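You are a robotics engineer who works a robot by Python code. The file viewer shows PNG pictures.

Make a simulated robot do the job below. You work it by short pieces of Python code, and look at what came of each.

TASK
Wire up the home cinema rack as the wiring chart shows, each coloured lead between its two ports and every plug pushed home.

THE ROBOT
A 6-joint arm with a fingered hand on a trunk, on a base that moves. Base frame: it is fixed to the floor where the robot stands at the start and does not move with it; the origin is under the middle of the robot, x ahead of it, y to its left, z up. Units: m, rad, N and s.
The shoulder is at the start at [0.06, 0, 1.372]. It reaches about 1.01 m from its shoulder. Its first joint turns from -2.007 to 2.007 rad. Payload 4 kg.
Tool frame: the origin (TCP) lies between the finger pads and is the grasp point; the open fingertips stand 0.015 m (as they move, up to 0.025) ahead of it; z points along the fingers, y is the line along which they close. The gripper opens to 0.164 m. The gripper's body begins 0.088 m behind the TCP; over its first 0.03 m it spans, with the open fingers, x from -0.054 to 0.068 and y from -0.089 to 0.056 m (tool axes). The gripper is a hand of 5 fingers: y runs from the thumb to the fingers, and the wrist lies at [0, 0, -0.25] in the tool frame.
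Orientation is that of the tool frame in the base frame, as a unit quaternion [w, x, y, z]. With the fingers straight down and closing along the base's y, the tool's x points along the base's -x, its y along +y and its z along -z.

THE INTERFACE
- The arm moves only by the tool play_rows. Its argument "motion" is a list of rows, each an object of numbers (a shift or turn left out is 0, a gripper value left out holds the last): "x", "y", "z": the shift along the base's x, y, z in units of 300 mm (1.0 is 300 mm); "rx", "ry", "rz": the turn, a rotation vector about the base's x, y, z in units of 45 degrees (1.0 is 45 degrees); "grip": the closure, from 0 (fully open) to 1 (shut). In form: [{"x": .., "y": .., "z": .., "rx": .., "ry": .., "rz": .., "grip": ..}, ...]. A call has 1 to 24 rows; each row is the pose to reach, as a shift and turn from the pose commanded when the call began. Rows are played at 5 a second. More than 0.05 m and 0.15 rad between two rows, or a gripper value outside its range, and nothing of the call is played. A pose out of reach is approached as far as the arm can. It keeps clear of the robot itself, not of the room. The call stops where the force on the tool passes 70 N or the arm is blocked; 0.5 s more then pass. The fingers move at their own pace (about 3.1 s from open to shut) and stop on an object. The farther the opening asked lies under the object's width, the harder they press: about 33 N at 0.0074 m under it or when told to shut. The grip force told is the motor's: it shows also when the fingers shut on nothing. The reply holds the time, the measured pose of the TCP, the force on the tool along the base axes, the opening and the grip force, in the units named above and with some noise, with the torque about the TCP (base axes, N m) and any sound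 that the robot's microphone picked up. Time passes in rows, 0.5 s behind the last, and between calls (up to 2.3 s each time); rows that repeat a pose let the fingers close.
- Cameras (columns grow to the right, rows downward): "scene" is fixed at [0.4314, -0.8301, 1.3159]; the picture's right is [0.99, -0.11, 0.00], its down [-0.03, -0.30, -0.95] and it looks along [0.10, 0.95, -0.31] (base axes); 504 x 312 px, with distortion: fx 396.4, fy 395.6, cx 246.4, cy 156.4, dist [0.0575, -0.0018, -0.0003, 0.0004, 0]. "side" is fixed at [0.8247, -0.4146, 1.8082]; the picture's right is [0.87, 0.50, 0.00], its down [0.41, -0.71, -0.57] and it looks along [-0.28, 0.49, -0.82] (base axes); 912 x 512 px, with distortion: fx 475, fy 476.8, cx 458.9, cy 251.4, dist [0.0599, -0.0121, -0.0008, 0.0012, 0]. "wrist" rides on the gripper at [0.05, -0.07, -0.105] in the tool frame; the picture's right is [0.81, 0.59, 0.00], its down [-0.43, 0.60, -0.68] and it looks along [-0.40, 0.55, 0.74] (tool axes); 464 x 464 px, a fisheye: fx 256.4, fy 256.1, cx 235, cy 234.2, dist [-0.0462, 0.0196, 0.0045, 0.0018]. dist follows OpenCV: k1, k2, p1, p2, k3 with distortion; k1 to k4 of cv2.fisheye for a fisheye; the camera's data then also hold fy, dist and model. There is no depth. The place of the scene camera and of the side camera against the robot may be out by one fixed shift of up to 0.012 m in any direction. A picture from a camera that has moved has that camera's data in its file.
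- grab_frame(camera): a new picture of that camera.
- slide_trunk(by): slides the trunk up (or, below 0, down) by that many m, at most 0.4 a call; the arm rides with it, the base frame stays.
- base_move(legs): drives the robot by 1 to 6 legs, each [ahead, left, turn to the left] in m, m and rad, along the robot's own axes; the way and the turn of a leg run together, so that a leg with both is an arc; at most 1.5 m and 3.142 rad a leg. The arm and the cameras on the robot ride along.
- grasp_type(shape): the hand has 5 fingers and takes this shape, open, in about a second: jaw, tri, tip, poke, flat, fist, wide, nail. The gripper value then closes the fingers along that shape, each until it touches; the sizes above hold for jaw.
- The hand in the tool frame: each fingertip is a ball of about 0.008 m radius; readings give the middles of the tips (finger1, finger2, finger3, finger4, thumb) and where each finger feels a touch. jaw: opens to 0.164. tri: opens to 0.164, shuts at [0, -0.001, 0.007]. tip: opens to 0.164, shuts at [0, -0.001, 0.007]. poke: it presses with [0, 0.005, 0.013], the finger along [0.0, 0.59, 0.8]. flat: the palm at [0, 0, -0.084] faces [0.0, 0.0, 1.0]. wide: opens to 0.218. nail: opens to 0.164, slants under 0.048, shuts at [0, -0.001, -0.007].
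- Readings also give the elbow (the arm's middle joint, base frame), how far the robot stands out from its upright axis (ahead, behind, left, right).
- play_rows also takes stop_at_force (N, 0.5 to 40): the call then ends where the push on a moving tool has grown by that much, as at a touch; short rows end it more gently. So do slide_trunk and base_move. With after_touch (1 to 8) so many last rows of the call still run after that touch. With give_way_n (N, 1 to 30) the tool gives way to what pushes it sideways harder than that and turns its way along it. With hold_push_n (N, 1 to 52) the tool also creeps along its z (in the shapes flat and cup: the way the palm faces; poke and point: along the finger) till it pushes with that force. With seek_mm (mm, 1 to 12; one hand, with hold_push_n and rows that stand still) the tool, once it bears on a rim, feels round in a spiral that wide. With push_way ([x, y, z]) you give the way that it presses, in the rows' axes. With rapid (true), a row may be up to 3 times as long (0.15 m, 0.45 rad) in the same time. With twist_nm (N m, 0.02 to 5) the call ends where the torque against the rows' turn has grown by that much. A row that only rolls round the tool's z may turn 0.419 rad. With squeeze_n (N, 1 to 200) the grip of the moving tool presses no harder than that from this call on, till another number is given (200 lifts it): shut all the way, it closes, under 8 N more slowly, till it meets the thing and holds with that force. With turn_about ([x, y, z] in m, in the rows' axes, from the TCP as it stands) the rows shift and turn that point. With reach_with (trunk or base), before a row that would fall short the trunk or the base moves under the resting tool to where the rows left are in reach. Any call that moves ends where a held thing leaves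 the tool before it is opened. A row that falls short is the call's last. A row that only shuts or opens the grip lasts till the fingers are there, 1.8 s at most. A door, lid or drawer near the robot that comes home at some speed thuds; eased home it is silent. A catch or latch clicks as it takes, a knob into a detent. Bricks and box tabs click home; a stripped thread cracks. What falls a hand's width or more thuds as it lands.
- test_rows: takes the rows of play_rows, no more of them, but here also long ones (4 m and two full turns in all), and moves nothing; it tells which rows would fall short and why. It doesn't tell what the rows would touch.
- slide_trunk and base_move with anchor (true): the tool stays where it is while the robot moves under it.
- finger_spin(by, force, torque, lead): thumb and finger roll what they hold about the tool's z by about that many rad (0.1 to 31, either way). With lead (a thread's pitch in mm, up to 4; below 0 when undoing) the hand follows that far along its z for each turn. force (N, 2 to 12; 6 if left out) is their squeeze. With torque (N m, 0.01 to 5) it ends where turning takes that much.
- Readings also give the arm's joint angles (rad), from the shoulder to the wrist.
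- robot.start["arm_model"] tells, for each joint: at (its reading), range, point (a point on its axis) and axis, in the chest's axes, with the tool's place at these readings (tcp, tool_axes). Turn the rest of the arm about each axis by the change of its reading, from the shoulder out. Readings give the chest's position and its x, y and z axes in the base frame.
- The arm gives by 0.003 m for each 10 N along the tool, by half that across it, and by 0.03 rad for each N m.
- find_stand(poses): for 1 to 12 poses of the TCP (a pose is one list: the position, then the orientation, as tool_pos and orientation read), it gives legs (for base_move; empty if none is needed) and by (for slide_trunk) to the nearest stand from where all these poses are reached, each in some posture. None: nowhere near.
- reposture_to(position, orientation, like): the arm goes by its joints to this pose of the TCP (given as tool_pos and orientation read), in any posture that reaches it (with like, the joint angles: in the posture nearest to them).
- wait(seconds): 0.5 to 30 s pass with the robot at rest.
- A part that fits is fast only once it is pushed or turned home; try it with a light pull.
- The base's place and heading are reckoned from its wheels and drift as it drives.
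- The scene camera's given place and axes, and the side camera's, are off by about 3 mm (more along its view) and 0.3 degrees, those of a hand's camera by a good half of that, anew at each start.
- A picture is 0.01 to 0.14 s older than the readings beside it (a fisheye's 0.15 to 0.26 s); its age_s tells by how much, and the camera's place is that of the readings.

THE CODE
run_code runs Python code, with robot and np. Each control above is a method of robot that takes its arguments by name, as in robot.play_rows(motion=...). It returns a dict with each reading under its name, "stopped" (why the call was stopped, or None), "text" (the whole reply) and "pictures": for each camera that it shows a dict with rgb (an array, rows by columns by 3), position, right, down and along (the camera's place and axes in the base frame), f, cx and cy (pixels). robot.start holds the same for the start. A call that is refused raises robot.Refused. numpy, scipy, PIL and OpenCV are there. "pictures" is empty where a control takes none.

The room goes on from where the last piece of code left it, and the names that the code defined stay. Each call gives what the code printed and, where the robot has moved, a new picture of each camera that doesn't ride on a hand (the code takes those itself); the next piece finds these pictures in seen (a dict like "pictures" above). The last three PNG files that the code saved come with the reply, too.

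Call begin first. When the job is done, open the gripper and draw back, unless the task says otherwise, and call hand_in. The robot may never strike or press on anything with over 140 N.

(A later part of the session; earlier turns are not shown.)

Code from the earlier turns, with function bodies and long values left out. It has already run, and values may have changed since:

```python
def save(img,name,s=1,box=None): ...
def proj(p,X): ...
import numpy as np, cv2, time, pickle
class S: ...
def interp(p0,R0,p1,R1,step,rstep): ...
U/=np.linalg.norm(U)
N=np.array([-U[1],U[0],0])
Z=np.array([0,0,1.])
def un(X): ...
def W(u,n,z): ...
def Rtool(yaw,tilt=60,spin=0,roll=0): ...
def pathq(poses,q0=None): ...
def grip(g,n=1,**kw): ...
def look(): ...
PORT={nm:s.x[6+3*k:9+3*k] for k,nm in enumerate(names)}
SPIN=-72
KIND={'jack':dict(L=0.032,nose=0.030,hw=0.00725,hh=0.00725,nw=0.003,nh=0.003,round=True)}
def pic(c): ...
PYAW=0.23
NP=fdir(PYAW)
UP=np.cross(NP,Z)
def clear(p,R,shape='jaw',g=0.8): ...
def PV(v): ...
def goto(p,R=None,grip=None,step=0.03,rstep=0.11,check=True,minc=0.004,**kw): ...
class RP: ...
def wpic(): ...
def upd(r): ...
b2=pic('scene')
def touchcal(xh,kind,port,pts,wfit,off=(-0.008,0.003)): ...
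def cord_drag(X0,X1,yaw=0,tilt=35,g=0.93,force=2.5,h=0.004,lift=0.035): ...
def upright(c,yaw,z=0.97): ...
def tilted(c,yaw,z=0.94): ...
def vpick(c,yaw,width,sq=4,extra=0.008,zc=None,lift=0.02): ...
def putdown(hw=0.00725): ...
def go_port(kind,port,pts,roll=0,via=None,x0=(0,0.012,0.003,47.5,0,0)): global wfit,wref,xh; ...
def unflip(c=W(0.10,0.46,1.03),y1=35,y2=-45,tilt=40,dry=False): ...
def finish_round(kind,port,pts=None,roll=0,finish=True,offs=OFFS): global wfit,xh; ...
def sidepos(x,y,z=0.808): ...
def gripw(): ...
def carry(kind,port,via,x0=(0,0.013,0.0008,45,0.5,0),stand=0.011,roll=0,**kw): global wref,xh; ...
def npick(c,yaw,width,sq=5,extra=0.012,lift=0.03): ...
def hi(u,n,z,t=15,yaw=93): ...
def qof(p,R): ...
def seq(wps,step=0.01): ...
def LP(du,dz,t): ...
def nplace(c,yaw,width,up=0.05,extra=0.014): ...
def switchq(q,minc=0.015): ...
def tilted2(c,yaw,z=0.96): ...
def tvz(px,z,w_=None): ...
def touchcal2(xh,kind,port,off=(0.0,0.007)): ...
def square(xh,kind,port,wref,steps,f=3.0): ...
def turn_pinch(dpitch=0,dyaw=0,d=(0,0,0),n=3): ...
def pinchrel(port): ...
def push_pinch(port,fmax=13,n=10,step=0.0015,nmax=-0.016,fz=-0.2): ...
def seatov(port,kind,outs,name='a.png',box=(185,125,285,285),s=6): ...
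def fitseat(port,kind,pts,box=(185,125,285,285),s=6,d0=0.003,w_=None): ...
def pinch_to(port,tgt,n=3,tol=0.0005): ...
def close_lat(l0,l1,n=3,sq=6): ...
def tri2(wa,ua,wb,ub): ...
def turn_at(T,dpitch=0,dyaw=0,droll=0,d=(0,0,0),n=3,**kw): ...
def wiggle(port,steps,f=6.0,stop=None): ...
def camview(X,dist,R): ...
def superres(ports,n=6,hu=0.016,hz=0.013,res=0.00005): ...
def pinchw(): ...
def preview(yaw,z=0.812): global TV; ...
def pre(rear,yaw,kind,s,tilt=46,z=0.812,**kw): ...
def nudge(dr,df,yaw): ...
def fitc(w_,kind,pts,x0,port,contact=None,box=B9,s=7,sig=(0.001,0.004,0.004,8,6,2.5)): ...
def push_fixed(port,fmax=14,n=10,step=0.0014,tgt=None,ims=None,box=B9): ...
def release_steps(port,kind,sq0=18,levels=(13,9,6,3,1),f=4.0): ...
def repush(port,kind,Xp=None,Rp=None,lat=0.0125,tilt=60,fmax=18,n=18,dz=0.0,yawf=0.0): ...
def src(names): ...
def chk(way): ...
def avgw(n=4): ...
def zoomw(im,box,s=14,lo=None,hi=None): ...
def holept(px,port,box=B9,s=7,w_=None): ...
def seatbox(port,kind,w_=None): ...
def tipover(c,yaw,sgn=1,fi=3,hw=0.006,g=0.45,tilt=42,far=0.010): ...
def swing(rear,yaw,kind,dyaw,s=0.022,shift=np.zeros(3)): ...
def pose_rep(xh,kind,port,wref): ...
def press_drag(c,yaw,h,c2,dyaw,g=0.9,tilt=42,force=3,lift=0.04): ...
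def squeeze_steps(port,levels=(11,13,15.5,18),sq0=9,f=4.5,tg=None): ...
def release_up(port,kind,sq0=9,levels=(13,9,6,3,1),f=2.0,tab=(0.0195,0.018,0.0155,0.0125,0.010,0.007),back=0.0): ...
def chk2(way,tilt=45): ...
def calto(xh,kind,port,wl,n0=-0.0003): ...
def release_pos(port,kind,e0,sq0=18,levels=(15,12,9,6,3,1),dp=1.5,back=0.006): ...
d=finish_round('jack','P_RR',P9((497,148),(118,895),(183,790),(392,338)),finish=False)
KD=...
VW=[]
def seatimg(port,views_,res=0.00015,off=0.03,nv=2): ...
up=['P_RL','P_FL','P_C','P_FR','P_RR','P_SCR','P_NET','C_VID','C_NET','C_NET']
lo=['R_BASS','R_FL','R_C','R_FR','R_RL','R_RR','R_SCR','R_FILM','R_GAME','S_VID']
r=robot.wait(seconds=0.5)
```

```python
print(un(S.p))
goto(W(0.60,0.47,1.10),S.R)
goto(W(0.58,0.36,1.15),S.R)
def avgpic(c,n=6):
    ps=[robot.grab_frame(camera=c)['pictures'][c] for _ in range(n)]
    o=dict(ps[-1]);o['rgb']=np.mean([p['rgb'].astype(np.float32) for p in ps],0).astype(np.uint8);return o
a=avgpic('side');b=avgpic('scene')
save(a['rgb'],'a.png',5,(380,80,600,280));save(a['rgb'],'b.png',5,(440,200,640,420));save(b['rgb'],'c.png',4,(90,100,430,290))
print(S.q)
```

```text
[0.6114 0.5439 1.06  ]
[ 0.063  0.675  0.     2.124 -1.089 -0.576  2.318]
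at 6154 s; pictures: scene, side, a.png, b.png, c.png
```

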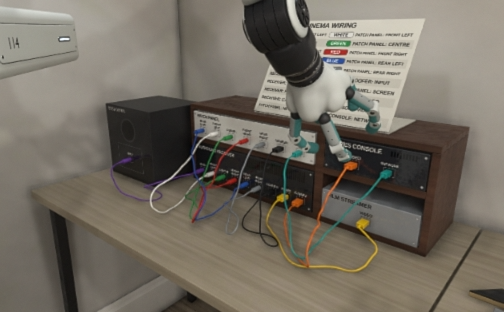

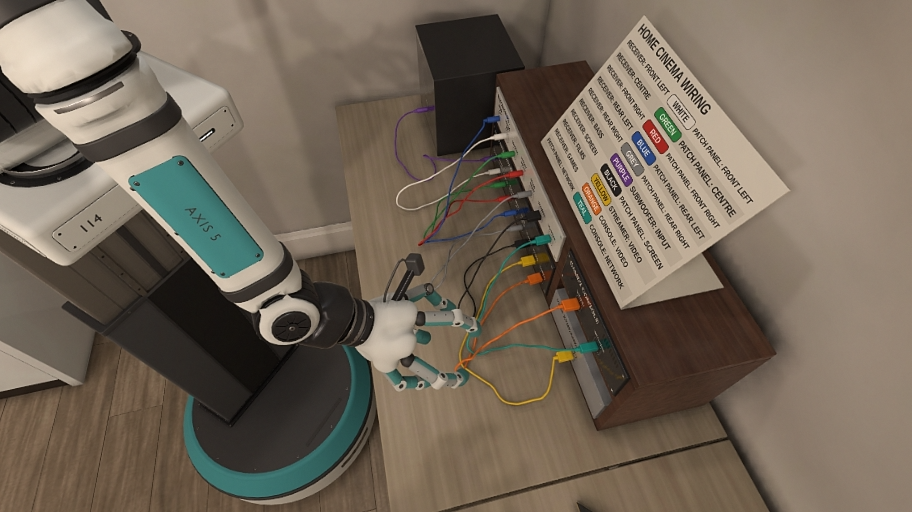

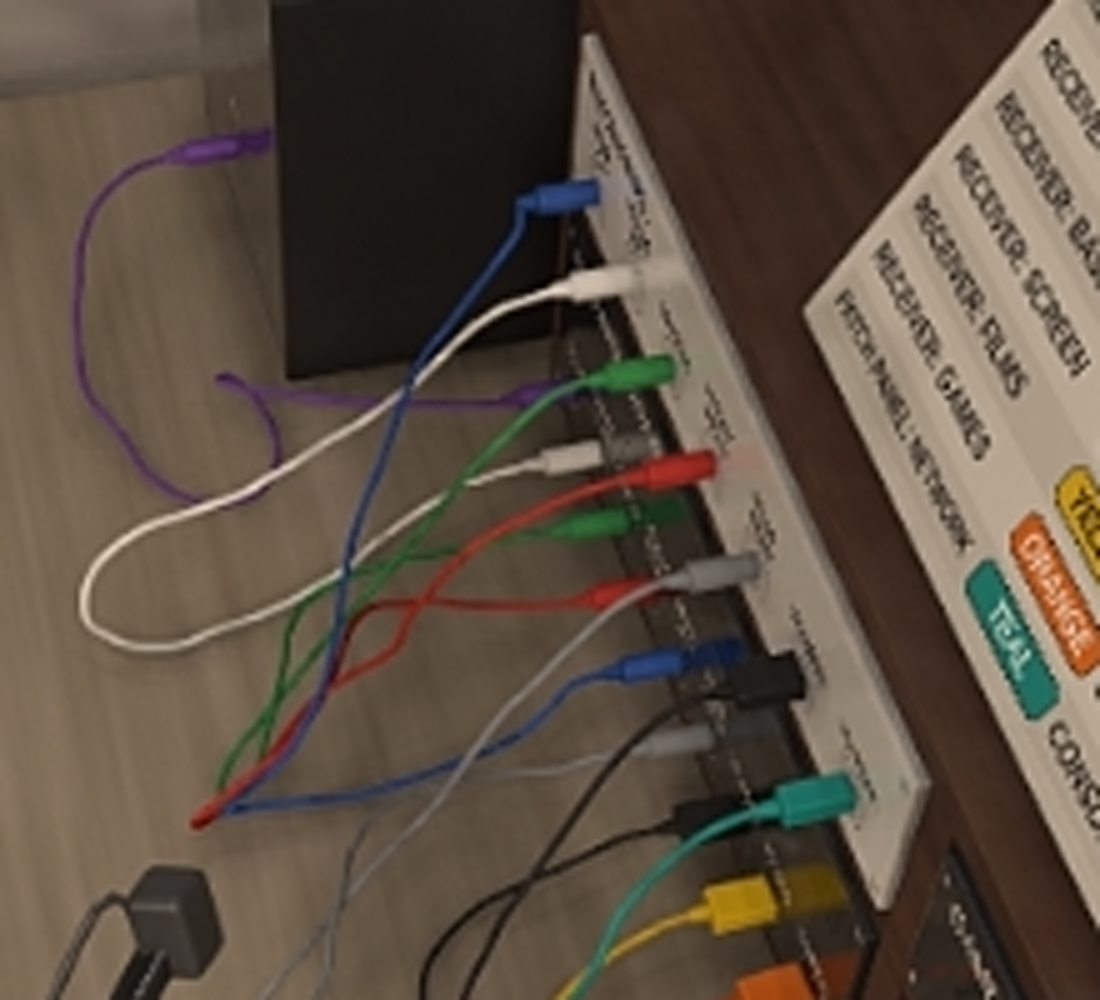

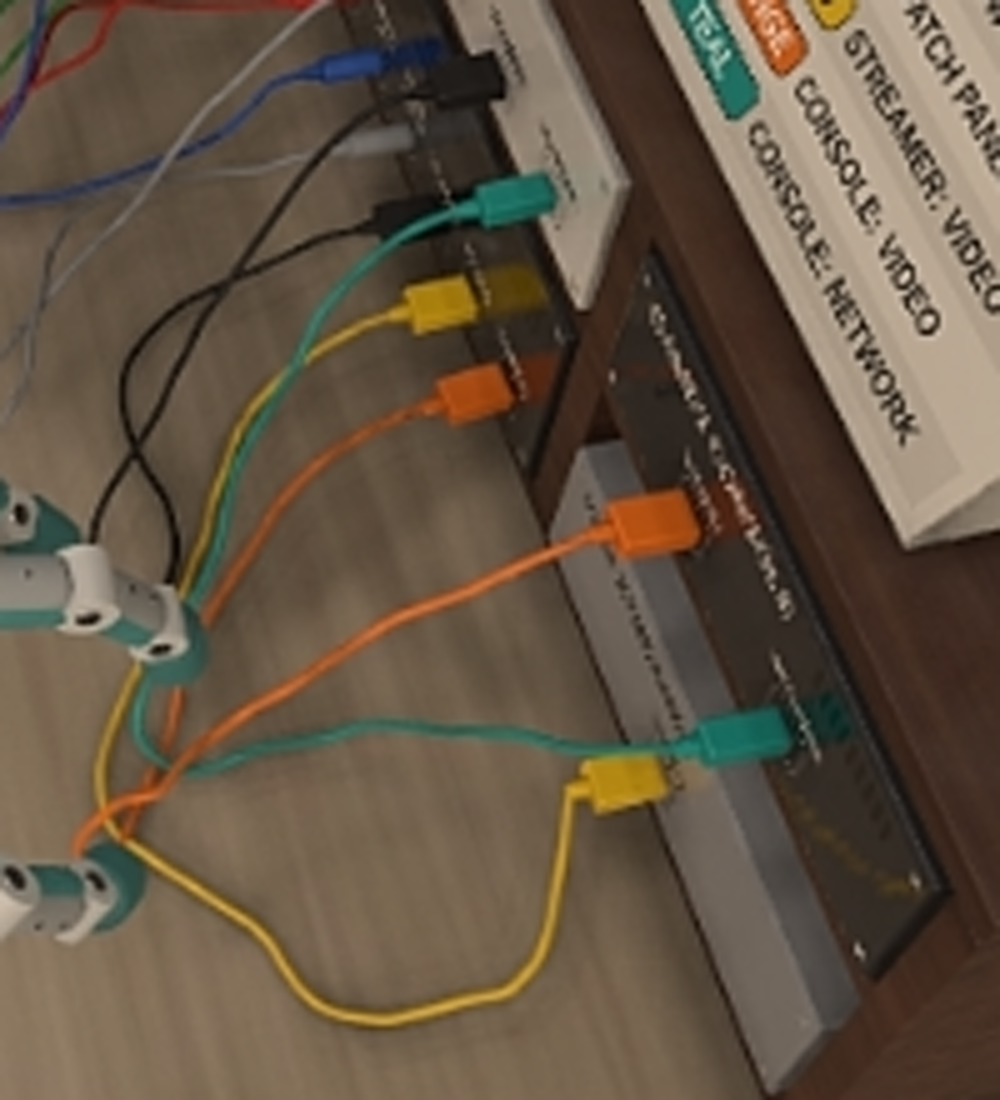

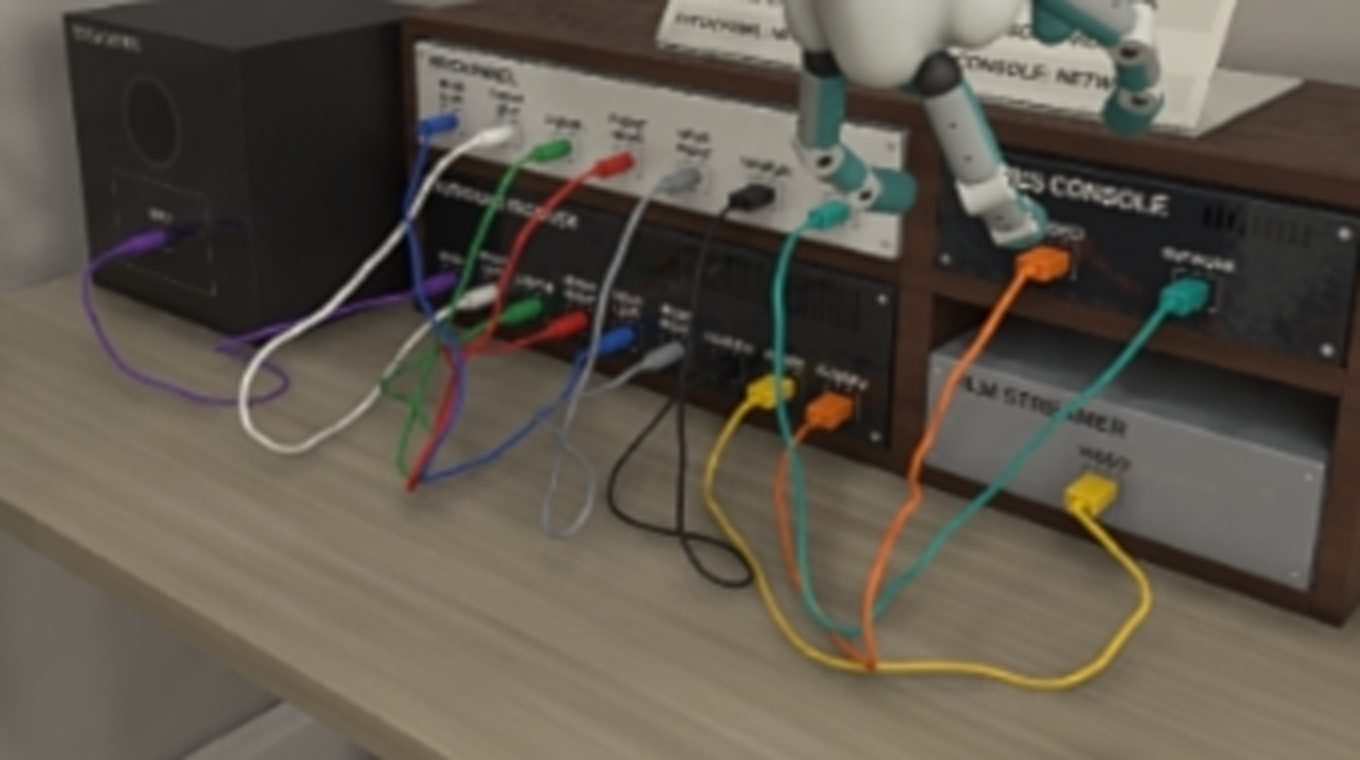

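```python
a=avgpic('side',16)
def z(im,box,s,g=0.7):
    x0,y0,x1,y1=box;c=im[y0:y1,x0:x1].astype(np.float32);c=cv2.resize(c,None,fx=s,fy=s,interpolation=cv2.INTER_CUBIC)
    return (255*np.clip(c/np.percentile(c,99.7),0,1)**g).astype(np.uint8)
from PIL import Image
Image.fromarray(z(a['rgb'],(405,97,445,122),22)).save('a.png')
Image.fromarray(z(a['rgb'],(505,232,560,292),16)).save('b.png')
Image.fromarray(z(a['rgb'],(545,290,610,372),12)).save('c.png')
```

```text
at 6154 s; pictures: a.png, b.png, c.png
```

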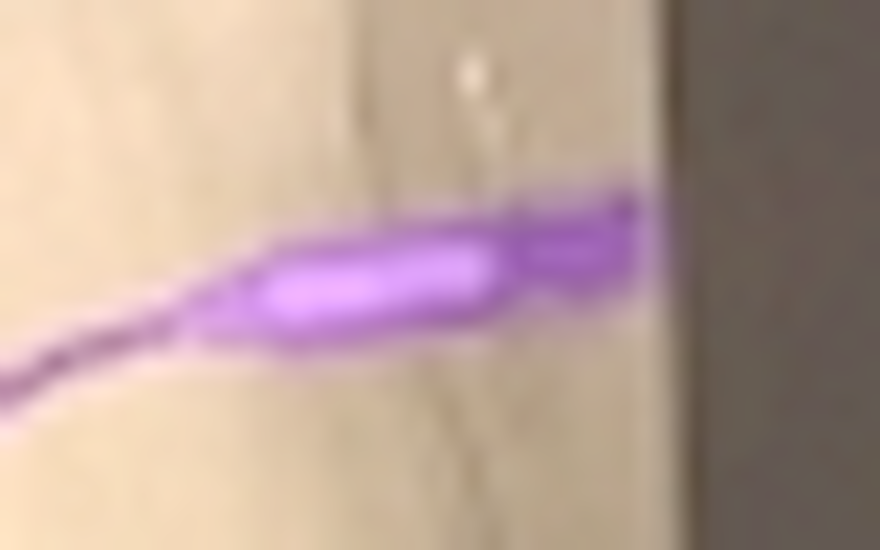

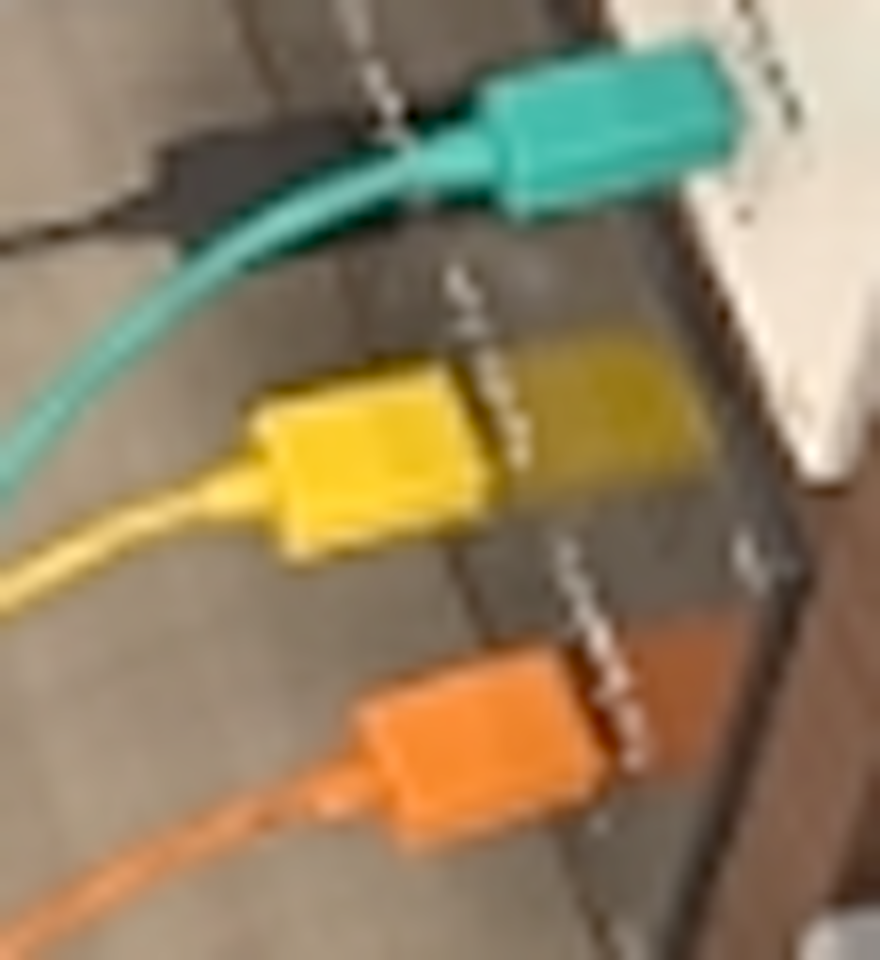

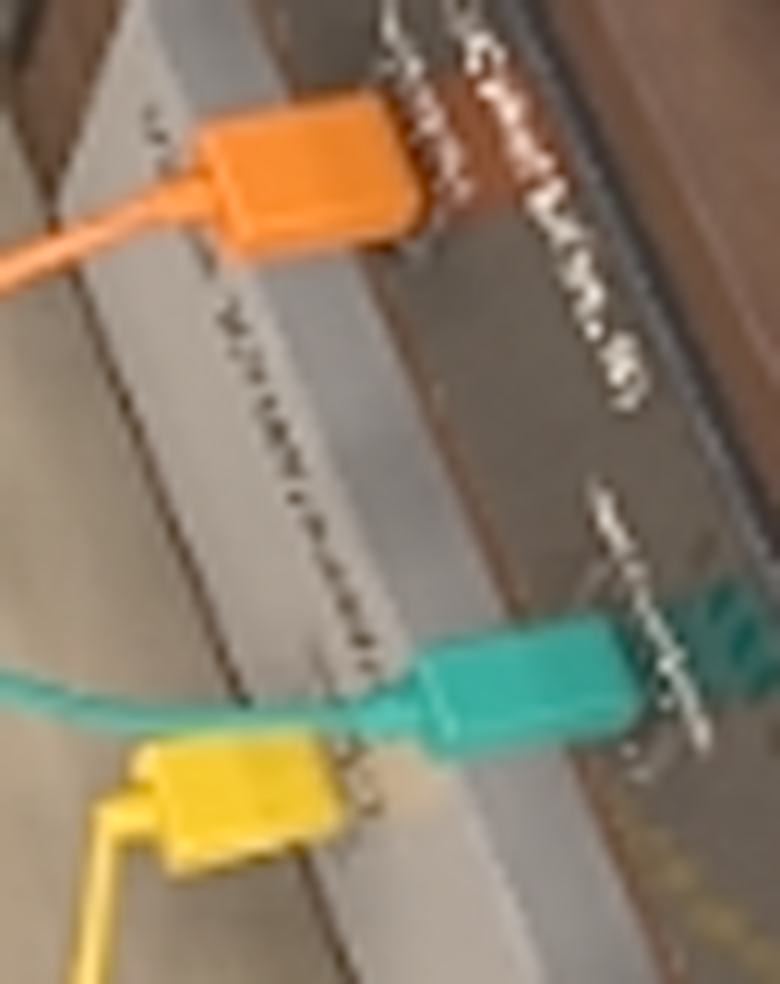

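```python
print(len(VW),[np.round(un(w_['position']),3) for w_ in VW])
ims=[seatimg(p,VW,off=0.03,nv=2) for p in ['P_SCR','C_VID','R_SCR','R_FILM','R_GAME','S_VID']]
Image.fromarray(np.vstack([np.hstack(ims[:3]),np.hstack(ims[3:])])).resize((1200,1320)).save('a.png')
```

```text
26 [array([-0.098,  0.523,  1.181]), array([-0.098,  0.523,  1.181]), array([-0.048,  0.52 ,  1.183]), array([-0.048,  0.52 ,  1.183]), array([0.004, 0.52 , 1.183]), array([0.004, 0.52 , 1.183]), array([0.051, 0.523, 1.187]), array([0.051, 0.523, 1.187]), array([0.101, 0.52 , 1.182]), array([0.101, 0.52 , 1.182]), array([0.152, 0.519, 1.184]), array([0.152, 0.518, 1.184]), array([0.2  , 0.52 , 1.182]), array([0.2  , 0.52 , 1.182]), array([0.249, 0.516, 1.184]), array([0.249, 0.516, 1.184]), array([0.302, 0.521, 1.183]), array([0.302, 0.521, 1.183]), array([0.359, 0.517, 1.182]), array([0.359, 0.517, 1.182]), array([0.439, 0.524, 1.184]), array([0.439, 0.525, 1.184]), array([0.499, 0.523, 1.182]), array([0.499, 0.523, 1.182]), array([0.561, 0.522, 1.183]), array([0.561, 0.522, 1.183])]
at 6154 s; pictures: a.png
```

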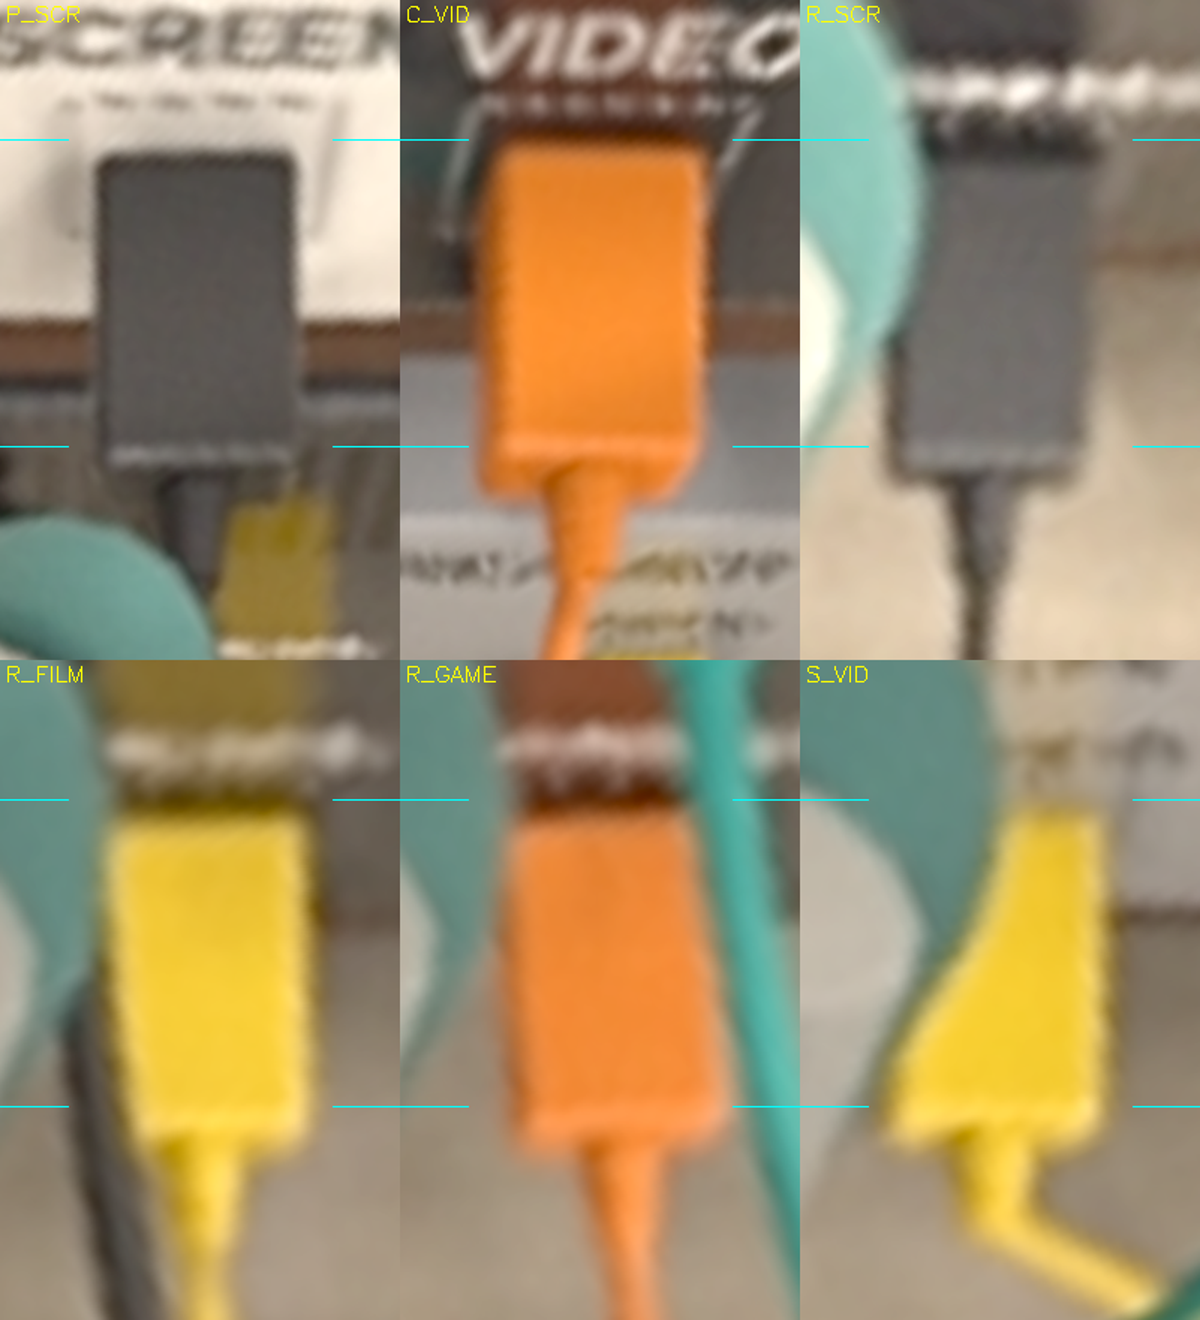

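```python
def mirimg(port,vs,res=0.0002):
    k=KIND[KD[port]];P=PORT[port];zt=k['hh'] if not k['round'] else 0.0
    a=np.arange(-0.02,0.02,res);b=np.arange(0.05,-0.05,-res);aa,bb=np.meshgrid(a,b);X=P+aa[...,None]*UP+bb[...,None]*NP+Z*zt;acc=[]
    for w_ in vs:
        uv=proj(w_,X.reshape(-1,3)).reshape(aa.shape+(2,)).astype(np.float32);acc.append(cv2.remap(w_['rgb'],uv[...,0],uv[...,1],cv2.INTER_CUBIC).astype(np.float32))
    im=np.mean(acc,0);im=(255*np.clip(im/np.percentile(im,99.5),0,1)**0.7).astype(np.uint8).copy()
    for n_ in (k['L'],0,-k['L']):
        y=int((0.05-n_)/res);cv2.line(im,(0,y),(35,y),(0,255,255),1);cv2.line(im,(im.shape[1]-35,y),(im.shape[1],y),(0,255,255),1)
    cv2.putText(im,port,(3,14),cv2.FONT_HERSHEY_SIMPLEX,0.5,(255,255,0),1);return im
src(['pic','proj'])
sd=pic('side');sd=dict(sd);sd['rgb']=a['rgb']
ims=[mirimg(p,[sd]) for p in ['R_FL','R_C','R_RL','R_SCR','R_FILM','R_GAME','S_VID']]
Image.fromarray(np.hstack(ims)).save('a.png')
ims=[]
for p in ['R_FL','R_C','R_RL','R_SCR','R_FILM','R_GAME','S_VID']:
    vs=sorted(VW,key=lambda w_:abs((w_['position']-PORT[p])@UP+0.03))[:2];ims.append(mirimg(p,vs))
Image.fromarray(np.hstack(ims)).save('b.png')
```

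```text
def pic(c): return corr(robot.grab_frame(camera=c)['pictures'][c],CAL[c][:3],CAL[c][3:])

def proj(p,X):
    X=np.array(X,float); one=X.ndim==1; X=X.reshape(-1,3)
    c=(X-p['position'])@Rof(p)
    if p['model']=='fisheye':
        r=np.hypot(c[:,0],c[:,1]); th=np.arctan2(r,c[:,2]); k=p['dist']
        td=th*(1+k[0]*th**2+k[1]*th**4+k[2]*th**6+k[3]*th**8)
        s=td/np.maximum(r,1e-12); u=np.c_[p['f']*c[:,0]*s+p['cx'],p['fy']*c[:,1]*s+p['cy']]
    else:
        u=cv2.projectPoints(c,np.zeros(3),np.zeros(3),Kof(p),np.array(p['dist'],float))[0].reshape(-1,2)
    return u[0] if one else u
at 6154 s; pictures: a.png, b.png
```

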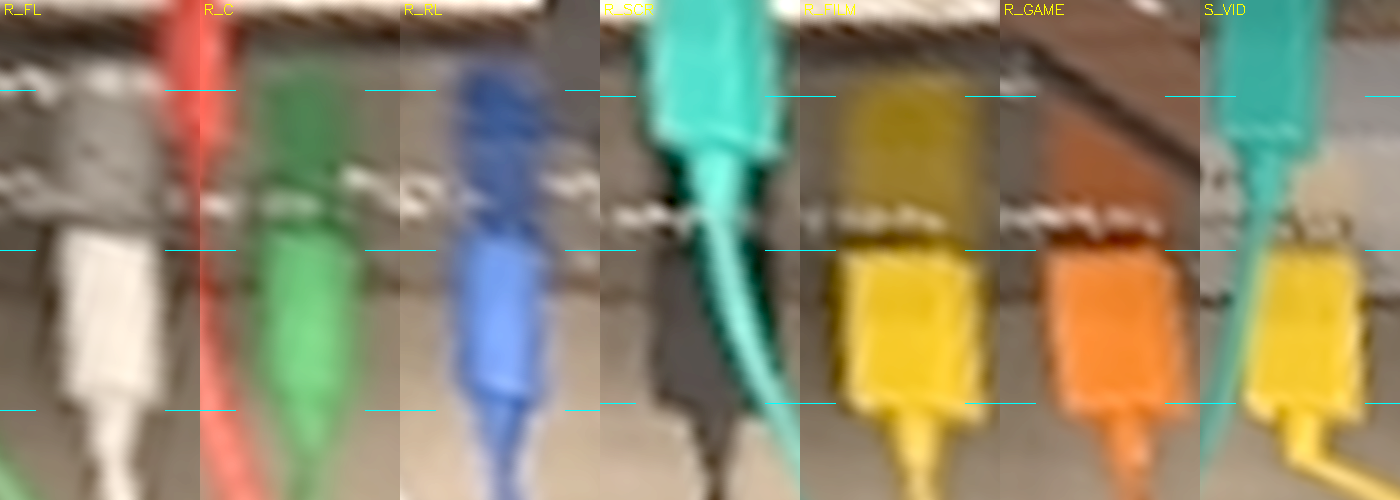

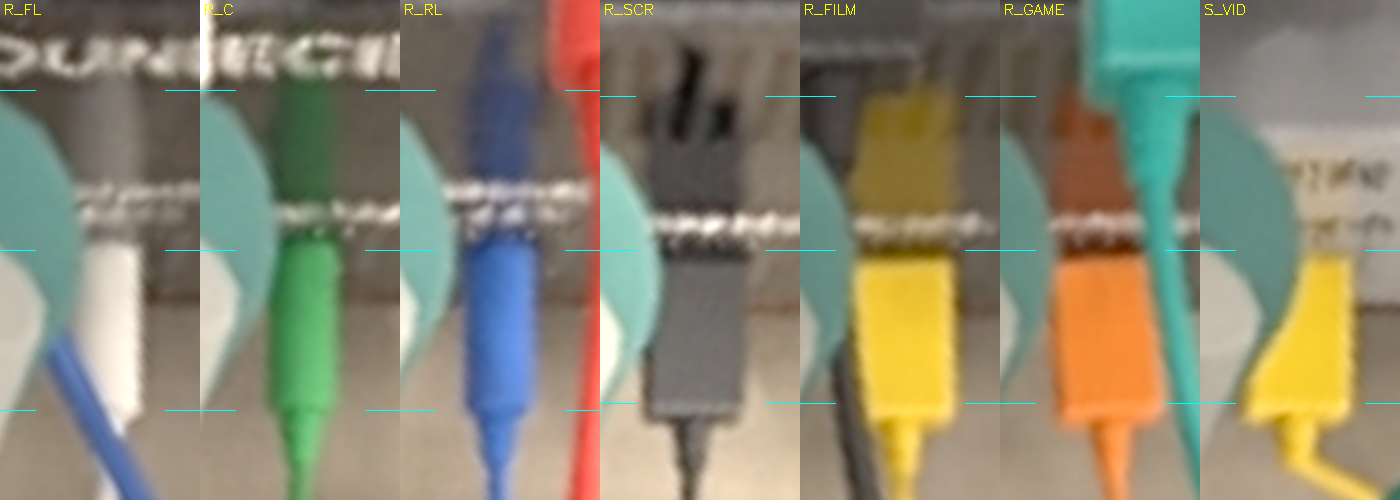

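```python
print(S.q,S.r['opening'])
way=[(W(0.45,0.48,1.15),Rtool(0,45,SPIN)),(W(0.0,0.48,1.15),Rtool(0,45,SPIN)),(W(-0.15,0.38,1.15),Rtool(0,45,SPIN)),(W(-0.23,0.37,1.10),Rtool(0,45,SPIN)),(W(-0.23,0.38,0.96),Rtool(0,45,SPIN))]
p0,R0=S.p,S.R;q=None
for p,R in way:
    ps=interp(p0,R0,p,R,0.03,0.11);qs,e=pathq(ps,q);q=qs[-1]
    print(np.round(un(p),3),round(e,4),np.round(q,2),{k:round(min(clear(pp,RR,'jaw',0.45)[k] for pp,RR in ps),3) for k in clear(p,R,'jaw',0.45)})
    p0,R0=p,R
```

```text
[ 0.063  0.675  0.     2.124 -1.089 -0.576  2.318] 0.0893
[0.45 0.48 1.15] 0.0 [-0.32  0.72  0.    2.03 -0.75 -0.46  2.26] {'rack': np.float64(0.159), 'sub': np.float64(0.532), 'table': np.float64(0.306), 'wall': np.float64(0.832)}
[0.   0.48 1.15] 0.0 [-1.32  0.77  0.    1.92  1.03 -0.46  1.33] {'rack': np.float64(0.159), 'sub': np.float64(0.118), 'table': np.float64(0.306), 'wall': np.float64(0.382)}
[-0.15  0.38  1.15] 0.0 [-1.67  0.81  0.    1.82  1.52 -0.6   1.13] {'rack': np.float64(0.169), 'sub': np.float64(0.093), 'table': np.float64(0.306), 'wall': np.float64(0.232)}
[-0.23  0.37  1.1 ] 0.0 [-1.77  1.03  0.    1.54  1.69 -0.65  1.02] {'rack': np.float64(0.24), 'sub': np.float64(0.092), 'table': np.float64(0.256), 'wall': np.float64(0.152)}
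[-0.23  0.38  0.96] 0.0 [-1.76  1.38  0.    1.27  1.57 -0.64  1.15] {'rack': np.float64(0.232), 'sub': np.float64(0.055), 'table': np.float64(0.116), 'wall': np.float64(0.152)}
at 6154 s; pictures: none, as the robot has not moved
```

```python
for p,R in way[:4]: goto(p,R)
w=look();print(un(S.p),un(w['position']),np.round(proj(w,PORT['SUB'])))
save(w['rgb'],'a.png',2)
```

```text
[-0.2296  0.3706  1.1024] [-0.2791  0.3451  1.2252] [176. 131.]
at 6164 s; pictures: scene, side, a.png
```

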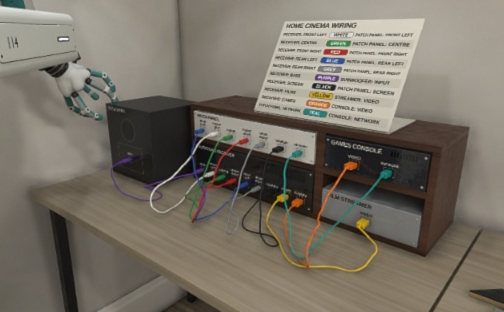

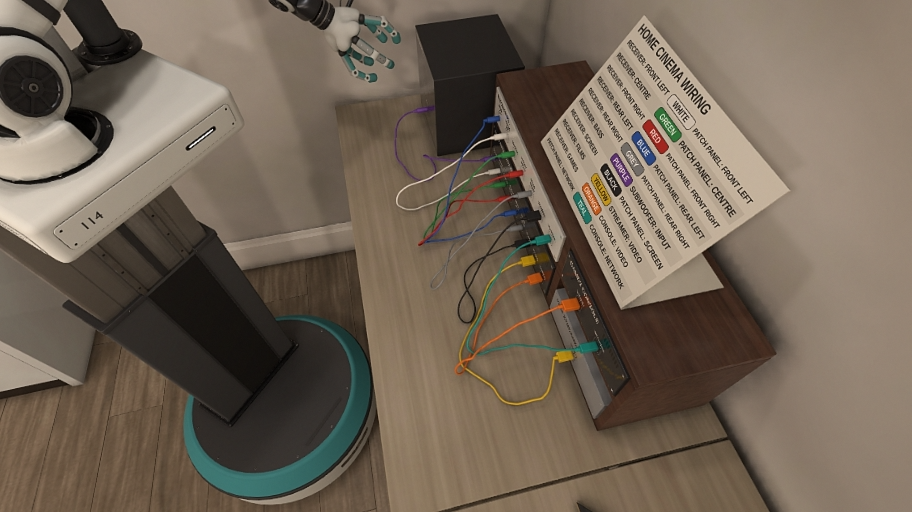

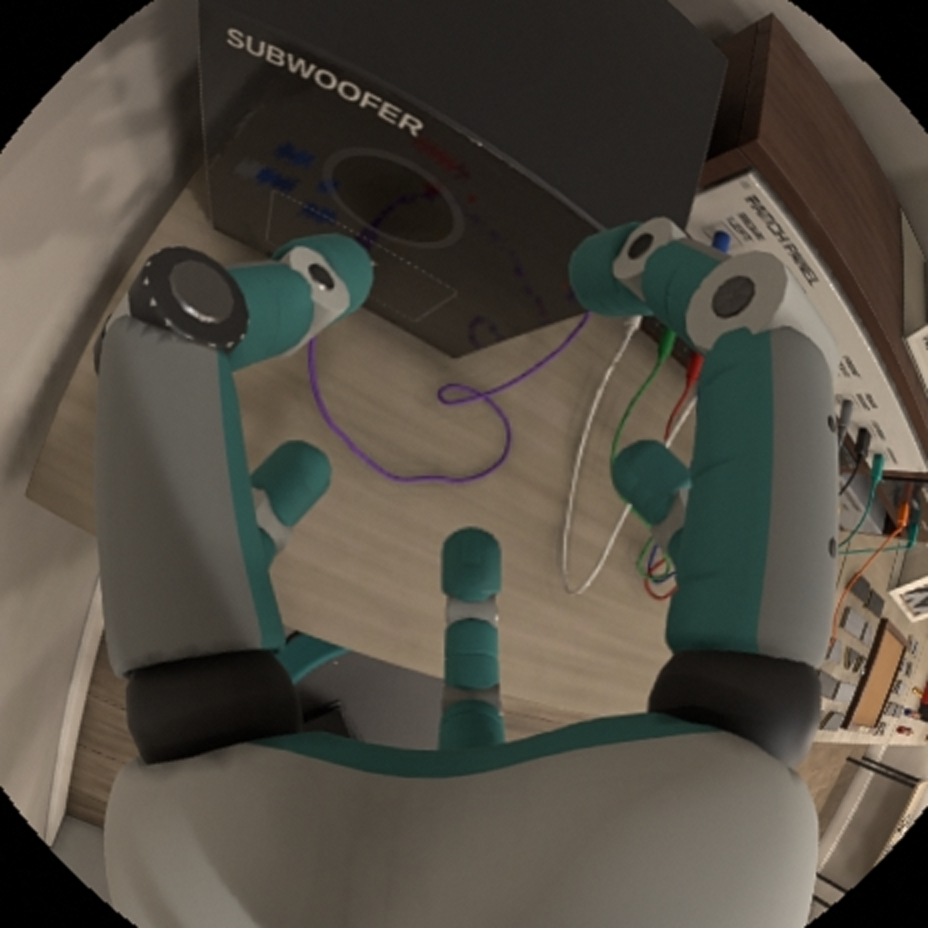

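```python
goto(W(-0.25,0.395,0.985),Rtool(0,45,SPIN))
w=look();print(un(S.p),un(w['position']),np.round(proj(w,PORT['SUB'])),clear(S.p,S.R,'jaw',0.45))
c=np.round(proj(w,PORT['SUB']-NP*0.015)).astype(int)
save(w['rgb'],'a.png',2)
ws=[wpic() for _ in range(5)];im=np.mean([x['rgb'].astype(np.float32) for x in ws],0).astype(np.uint8)
Image.fromarray(z(im,(c[0]-40,max(c[1]-45,0),c[0]+40,c[1]+45),10,0.55)).save('b.png')
```

```text
[-0.2501  0.3932  0.9833] [-0.3003  0.3679  1.1059] [207. 120.] {'rack': np.float64(0.2294), 'sub': np.float64(0.0417), 'table': np.float64(0.1393), 'wall': np.float64(0.132)}
at 6166 s; pictures: scene, side, a.png, b.png
```

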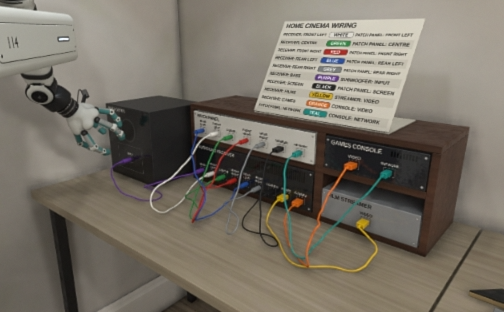

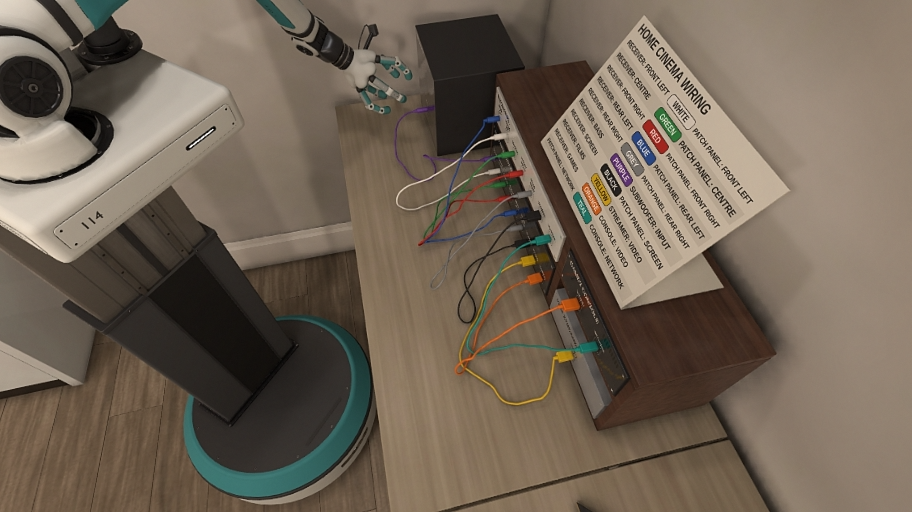

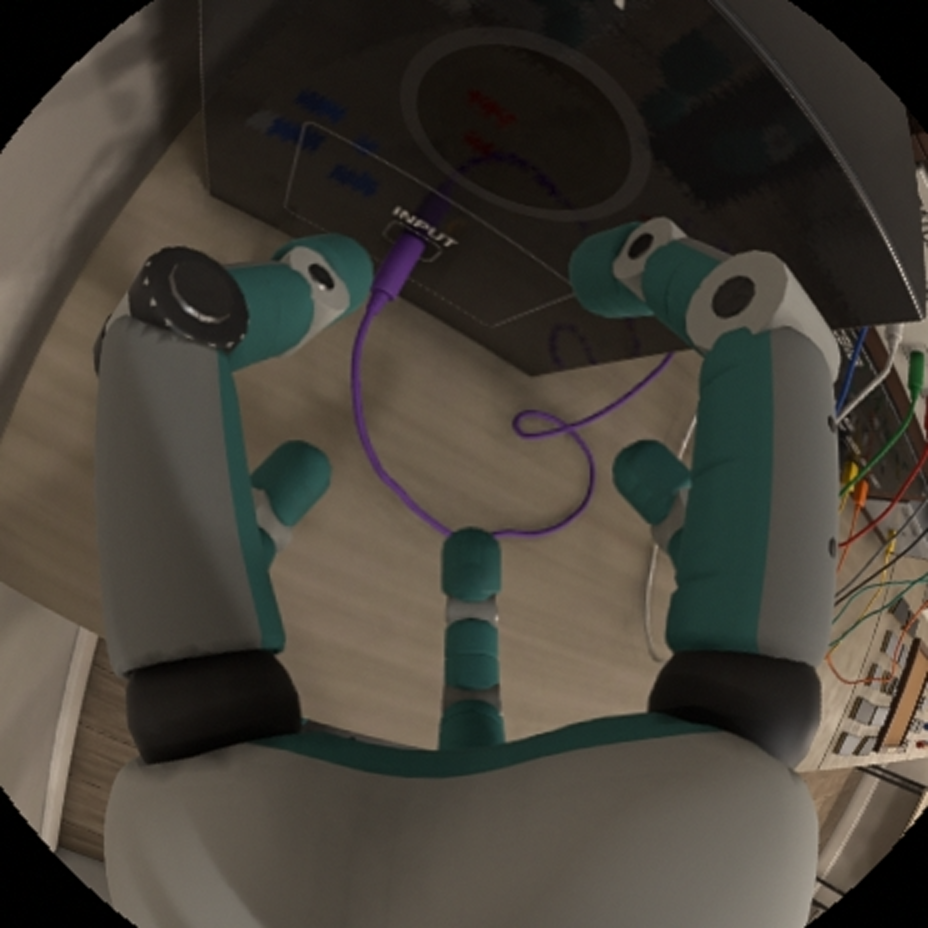

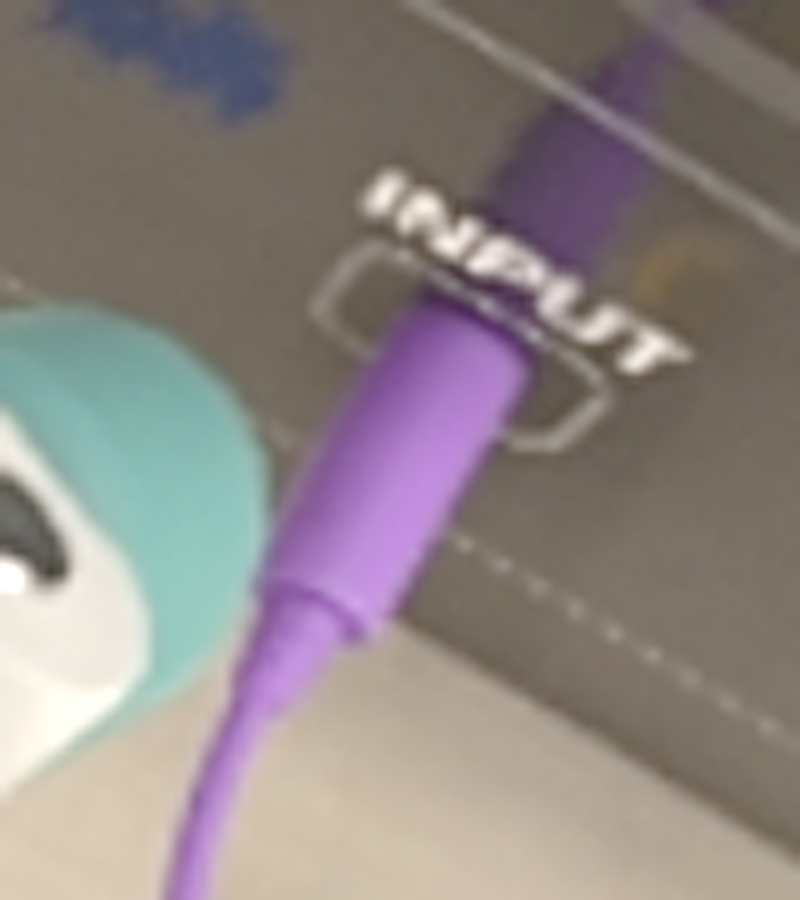

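```python
goto(W(-0.22,0.34,1.08),Rtool(0,45,SPIN))
goto(W(-0.13,0.30,1.20),Rtool(0,45,SPIN))
grip(0.0,10,squeeze_n=200)
r=upd(robot.wait(seconds=10));print(r['text']);print(un(S.p))
a2=avgpic('side',12);b2=avgpic('scene',12)
d=np.abs(a2['rgb'].astype(np.float32)-a['rgb']).max(2)
print('largest change at each plug since the last look:',{p:int(d[int(proj(sd,PORT[p]-NP*0.016)[1])-5:int(proj(sd,PORT[p]-NP*0.016)[1])+6,int(proj(sd,PORT[p]-NP*0.016)[0])-10:int(proj(sd,PORT[p]-NP*0.016)[0])+11].max()) for p in PORT})
# chart, straightened
srcp=np.float32([[643,15],[790,189],[622,308],[541,142]]);dst=np.float32([[0,0],[1200,0],[1200,800],[0,800]])
Image.fromarray(cv2.warpPerspective(a2['rgb'],cv2.getPerspectiveTransform(srcp,dst),(1200,800),flags=cv2.INTER_CUBIC)).save('a.png')
# labels over each plug, from the stored wrist views
tiles=[]
for p in ['P_RL','P_FL','P_C','P_FR','P_RR','P_SCR','P_NET','C_VID','C_NET','R_BASS','R_FL','R_C','R_FR','R_RL','R_RR','R_SCR','R_FILM','R_GAME']:
    P=PORT[p];vs=sorted(VW,key=lambda w_:abs((w_['position']-P)@UP+0.02))[:2]
    aa,bb=np.meshgrid(np.arange(-0.03,0.03,0.0004),np.arange(0.05,-0.04,-0.0004));X=P+aa[...,None]*UP+bb[...,None]*Z;acc=[]
    for w_ in vs:
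        uv=proj(w_,X.reshape(-1,3)).reshape(aa.shape+(2,)).astype(np.float32);acc.append(cv2.remap(w_['rgb'],uv[...,0],uv[...,1],cv2.INTER_CUBIC).astype(np.float32))
    im=np.mean(acc,0);im=(255*np.clip(im/np.percentile(im,99.5),0,1)**0.8).astype(np.uint8).copy();cv2.putText(im,p,(3,im.shape[0]-5),cv2.FONT_HERSHEY_SIMPLEX,0.45,(255,255,0),1);tiles.append(im)
Image.fromarray(np.vstack([np.hstack(tiles[:9]),np.hstack(tiles[9:])])).save('b.png')
save(b2['rgb'],'c.png',3.5,(70,80,480,300))
```

```text
['force: [-0.8, 0.1, -0.6]', 'joint angles: [-1.794, 0.763, 0.0, 1.913, 1.573, -0.654, 1.194]', "out of reach, approached as far as the arm can: row 4 (row 4: the arm would meet the robot's body; short by 0.01 m and 0.0 rad)"]
Traceback (most recent call last):
  File "code493", line 2, in <module>
    goto(W(-0.13,0.30,1.20),Rtool(0,45,SPIN))
    ~~~~^^^^^^^^^^^^^^^^^^^^^^^^^^^^^^^^^^^^^
  File "code65", line 22, in goto
    return play(poses,grip,**kw)
  File "code75", line 18, in play
    print([l for l in r['text'].split('\n') if l.startswith(('out of','force','joint a'))]);raise RuntimeError('fell short')
                                                                                            ^^^^^^^^^^^^^^^^^^^^^^^^^^^^^^^^
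RuntimeError: fell short
at 6169 s; pictures: scene, side
```

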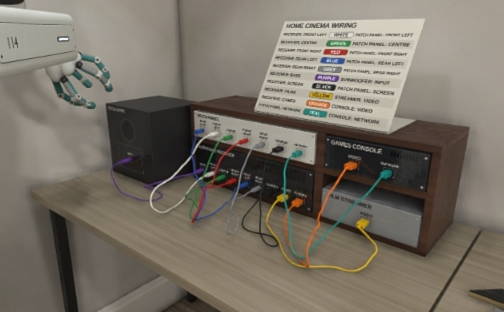

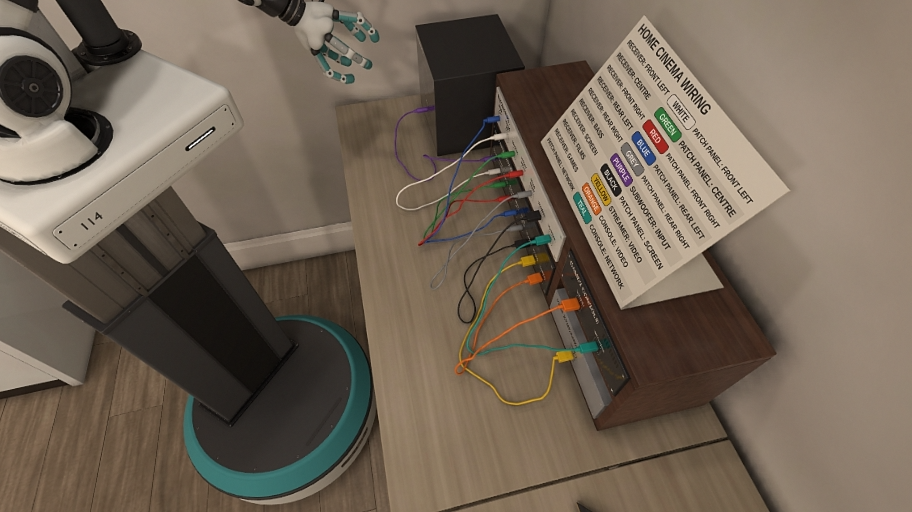

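```python
print(un(S.p))
goto(W(-0.16,0.35,1.19),Rtool(0,45,SPIN))
goto(W(-0.14,0.37,1.26),Rtool(0,45,SPIN))
grip(0.0,10,squeeze_n=200)
r=upd(robot.wait(seconds=10));print(r['text']);print(un(S.p))
a2=avgpic('side',12);b2=avgpic('scene',12)
d=np.abs(a2['rgb'].astype(np.float32)-a['rgb']).max(2)
def ch(p):
    x,y=np.round(proj(sd,PORT[p]-NP*0.016)).astype(int);return int(d[y-5:y+6,x-10:x+11].max())
print('largest change at each plug since the last look:',{p:ch(p) for p in PORT})
srcp=np.float32([[643,15],[790,189],[622,308],[541,142]]);dst=np.float32([[0,0],[1200,0],[1200,800],[0,800]])
Image.fromarray(cv2.warpPerspective(a2['rgb'],cv2.getPerspectiveTransform(srcp,dst),(1200,800),flags=cv2.INTER_CUBIC)).save('a.png')
tiles=[]
for p in ['P_RL','P_FL','P_C','P_FR','P_RR','P_SCR','P_NET','C_VID','C_NET','R_BASS','R_FL','R_C','R_FR','R_RL','R_RR','R_SCR','R_FILM','R_GAME']:
    P=PORT[p];vs=sorted(VW,key=lambda w_:abs((w_['position']-P)@UP+0.02))[:2]
    aa,bb=np.meshgrid(np.arange(-0.03,0.03,0.0004),np.arange(0.05,-0.04,-0.0004));X=P+aa[...,None]*UP+bb[...,None]*Z;acc=[]
    for w_ in vs:
        uv=proj(w_,X.reshape(-1,3)).reshape(aa.shape+(2,)).astype(np.float32);acc.append(cv2.remap(w_['rgb'],uv[...,0],uv[...,1],cv2.INTER_CUBIC).astype(np.float32))
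    im=np.mean(acc,0);im=(255*np.clip(im/np.percentile(im,99.5),0,1)**0.8).astype(np.uint8).copy();cv2.putText(im,p,(3,im.shape[0]-5),cv2.FONT_HERSHEY_SIMPLEX,0.45,(255,255,0),1);tiles.append(im)
Image.fromarray(np.vstack([np.hstack(tiles[:9]),np.hstack(tiles[9:])])).save('b.png')
save(b2['rgb'],'c.png',3,(70,80,480,300))
```

```text
[-0.1641  0.3164  1.1519]
time: 6183.9
tool_pos: [0.1725, 0.3607, 1.2591]
orientation: [-0.196, 0.901, 0.202, 0.33]
force: [0.5, -0.2, -0.9]
mean force: [-0.02, 0.1, -0.03]
moment: [0.04, 0.0, 0.02]
opening: 0.1636
grip_force: 0.0
shape: jaw
fingertips: [[0.0855, -0.0272, 0.0058], [0.0533, 0.0728, 0.0072], [-0.0518, 0.0725, 0.0068], [-0.0864, -0.0277, 0.0055], [-0.0004, -0.09, 0.0081]]
joint angles: [-1.679, 0.539, 0.0, 1.932, 1.749, -0.613, 0.852]
elbow: [0.0761, -0.0458, 1.7289]
trunk travel left (down, up): [-0.975, 0.015]
robot x, y, heading: [0.0402, -0.2548, 0.002]
stands out: [0.308, 0.331, 0.711, 0.308]
chest position: [0.0394, -0.254, 1.4459]
chest axes: [[1.0, 0.0042, 0.0005], [-0.0042, 1.0, -0.0029], [-0.0005, 0.0028, 1.0]]
[-0.1401  0.3698  1.2587]
largest change at each plug since the last look: {'C_NET': 4, 'C_VID': 7, 'P_C': 10, 'P_FL': 5, 'P_FR': 13, 'P_NET': 6, 'P_RL': 8, 'P_RR': 16, 'P_SCR': 15, 'R_BASS': 15, 'R_C': 16, 'R_FILM': 16, 'R_FL': 27, 'R_FR': 12, 'R_GAME': 27, 'R_RL': 3, 'R_RR': 7, 'R_SCR': 14, 'S_VID': 6, 'SUB': 10}
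at 6184 s; pictures: scene, side, a.png, b.png, c.png
```

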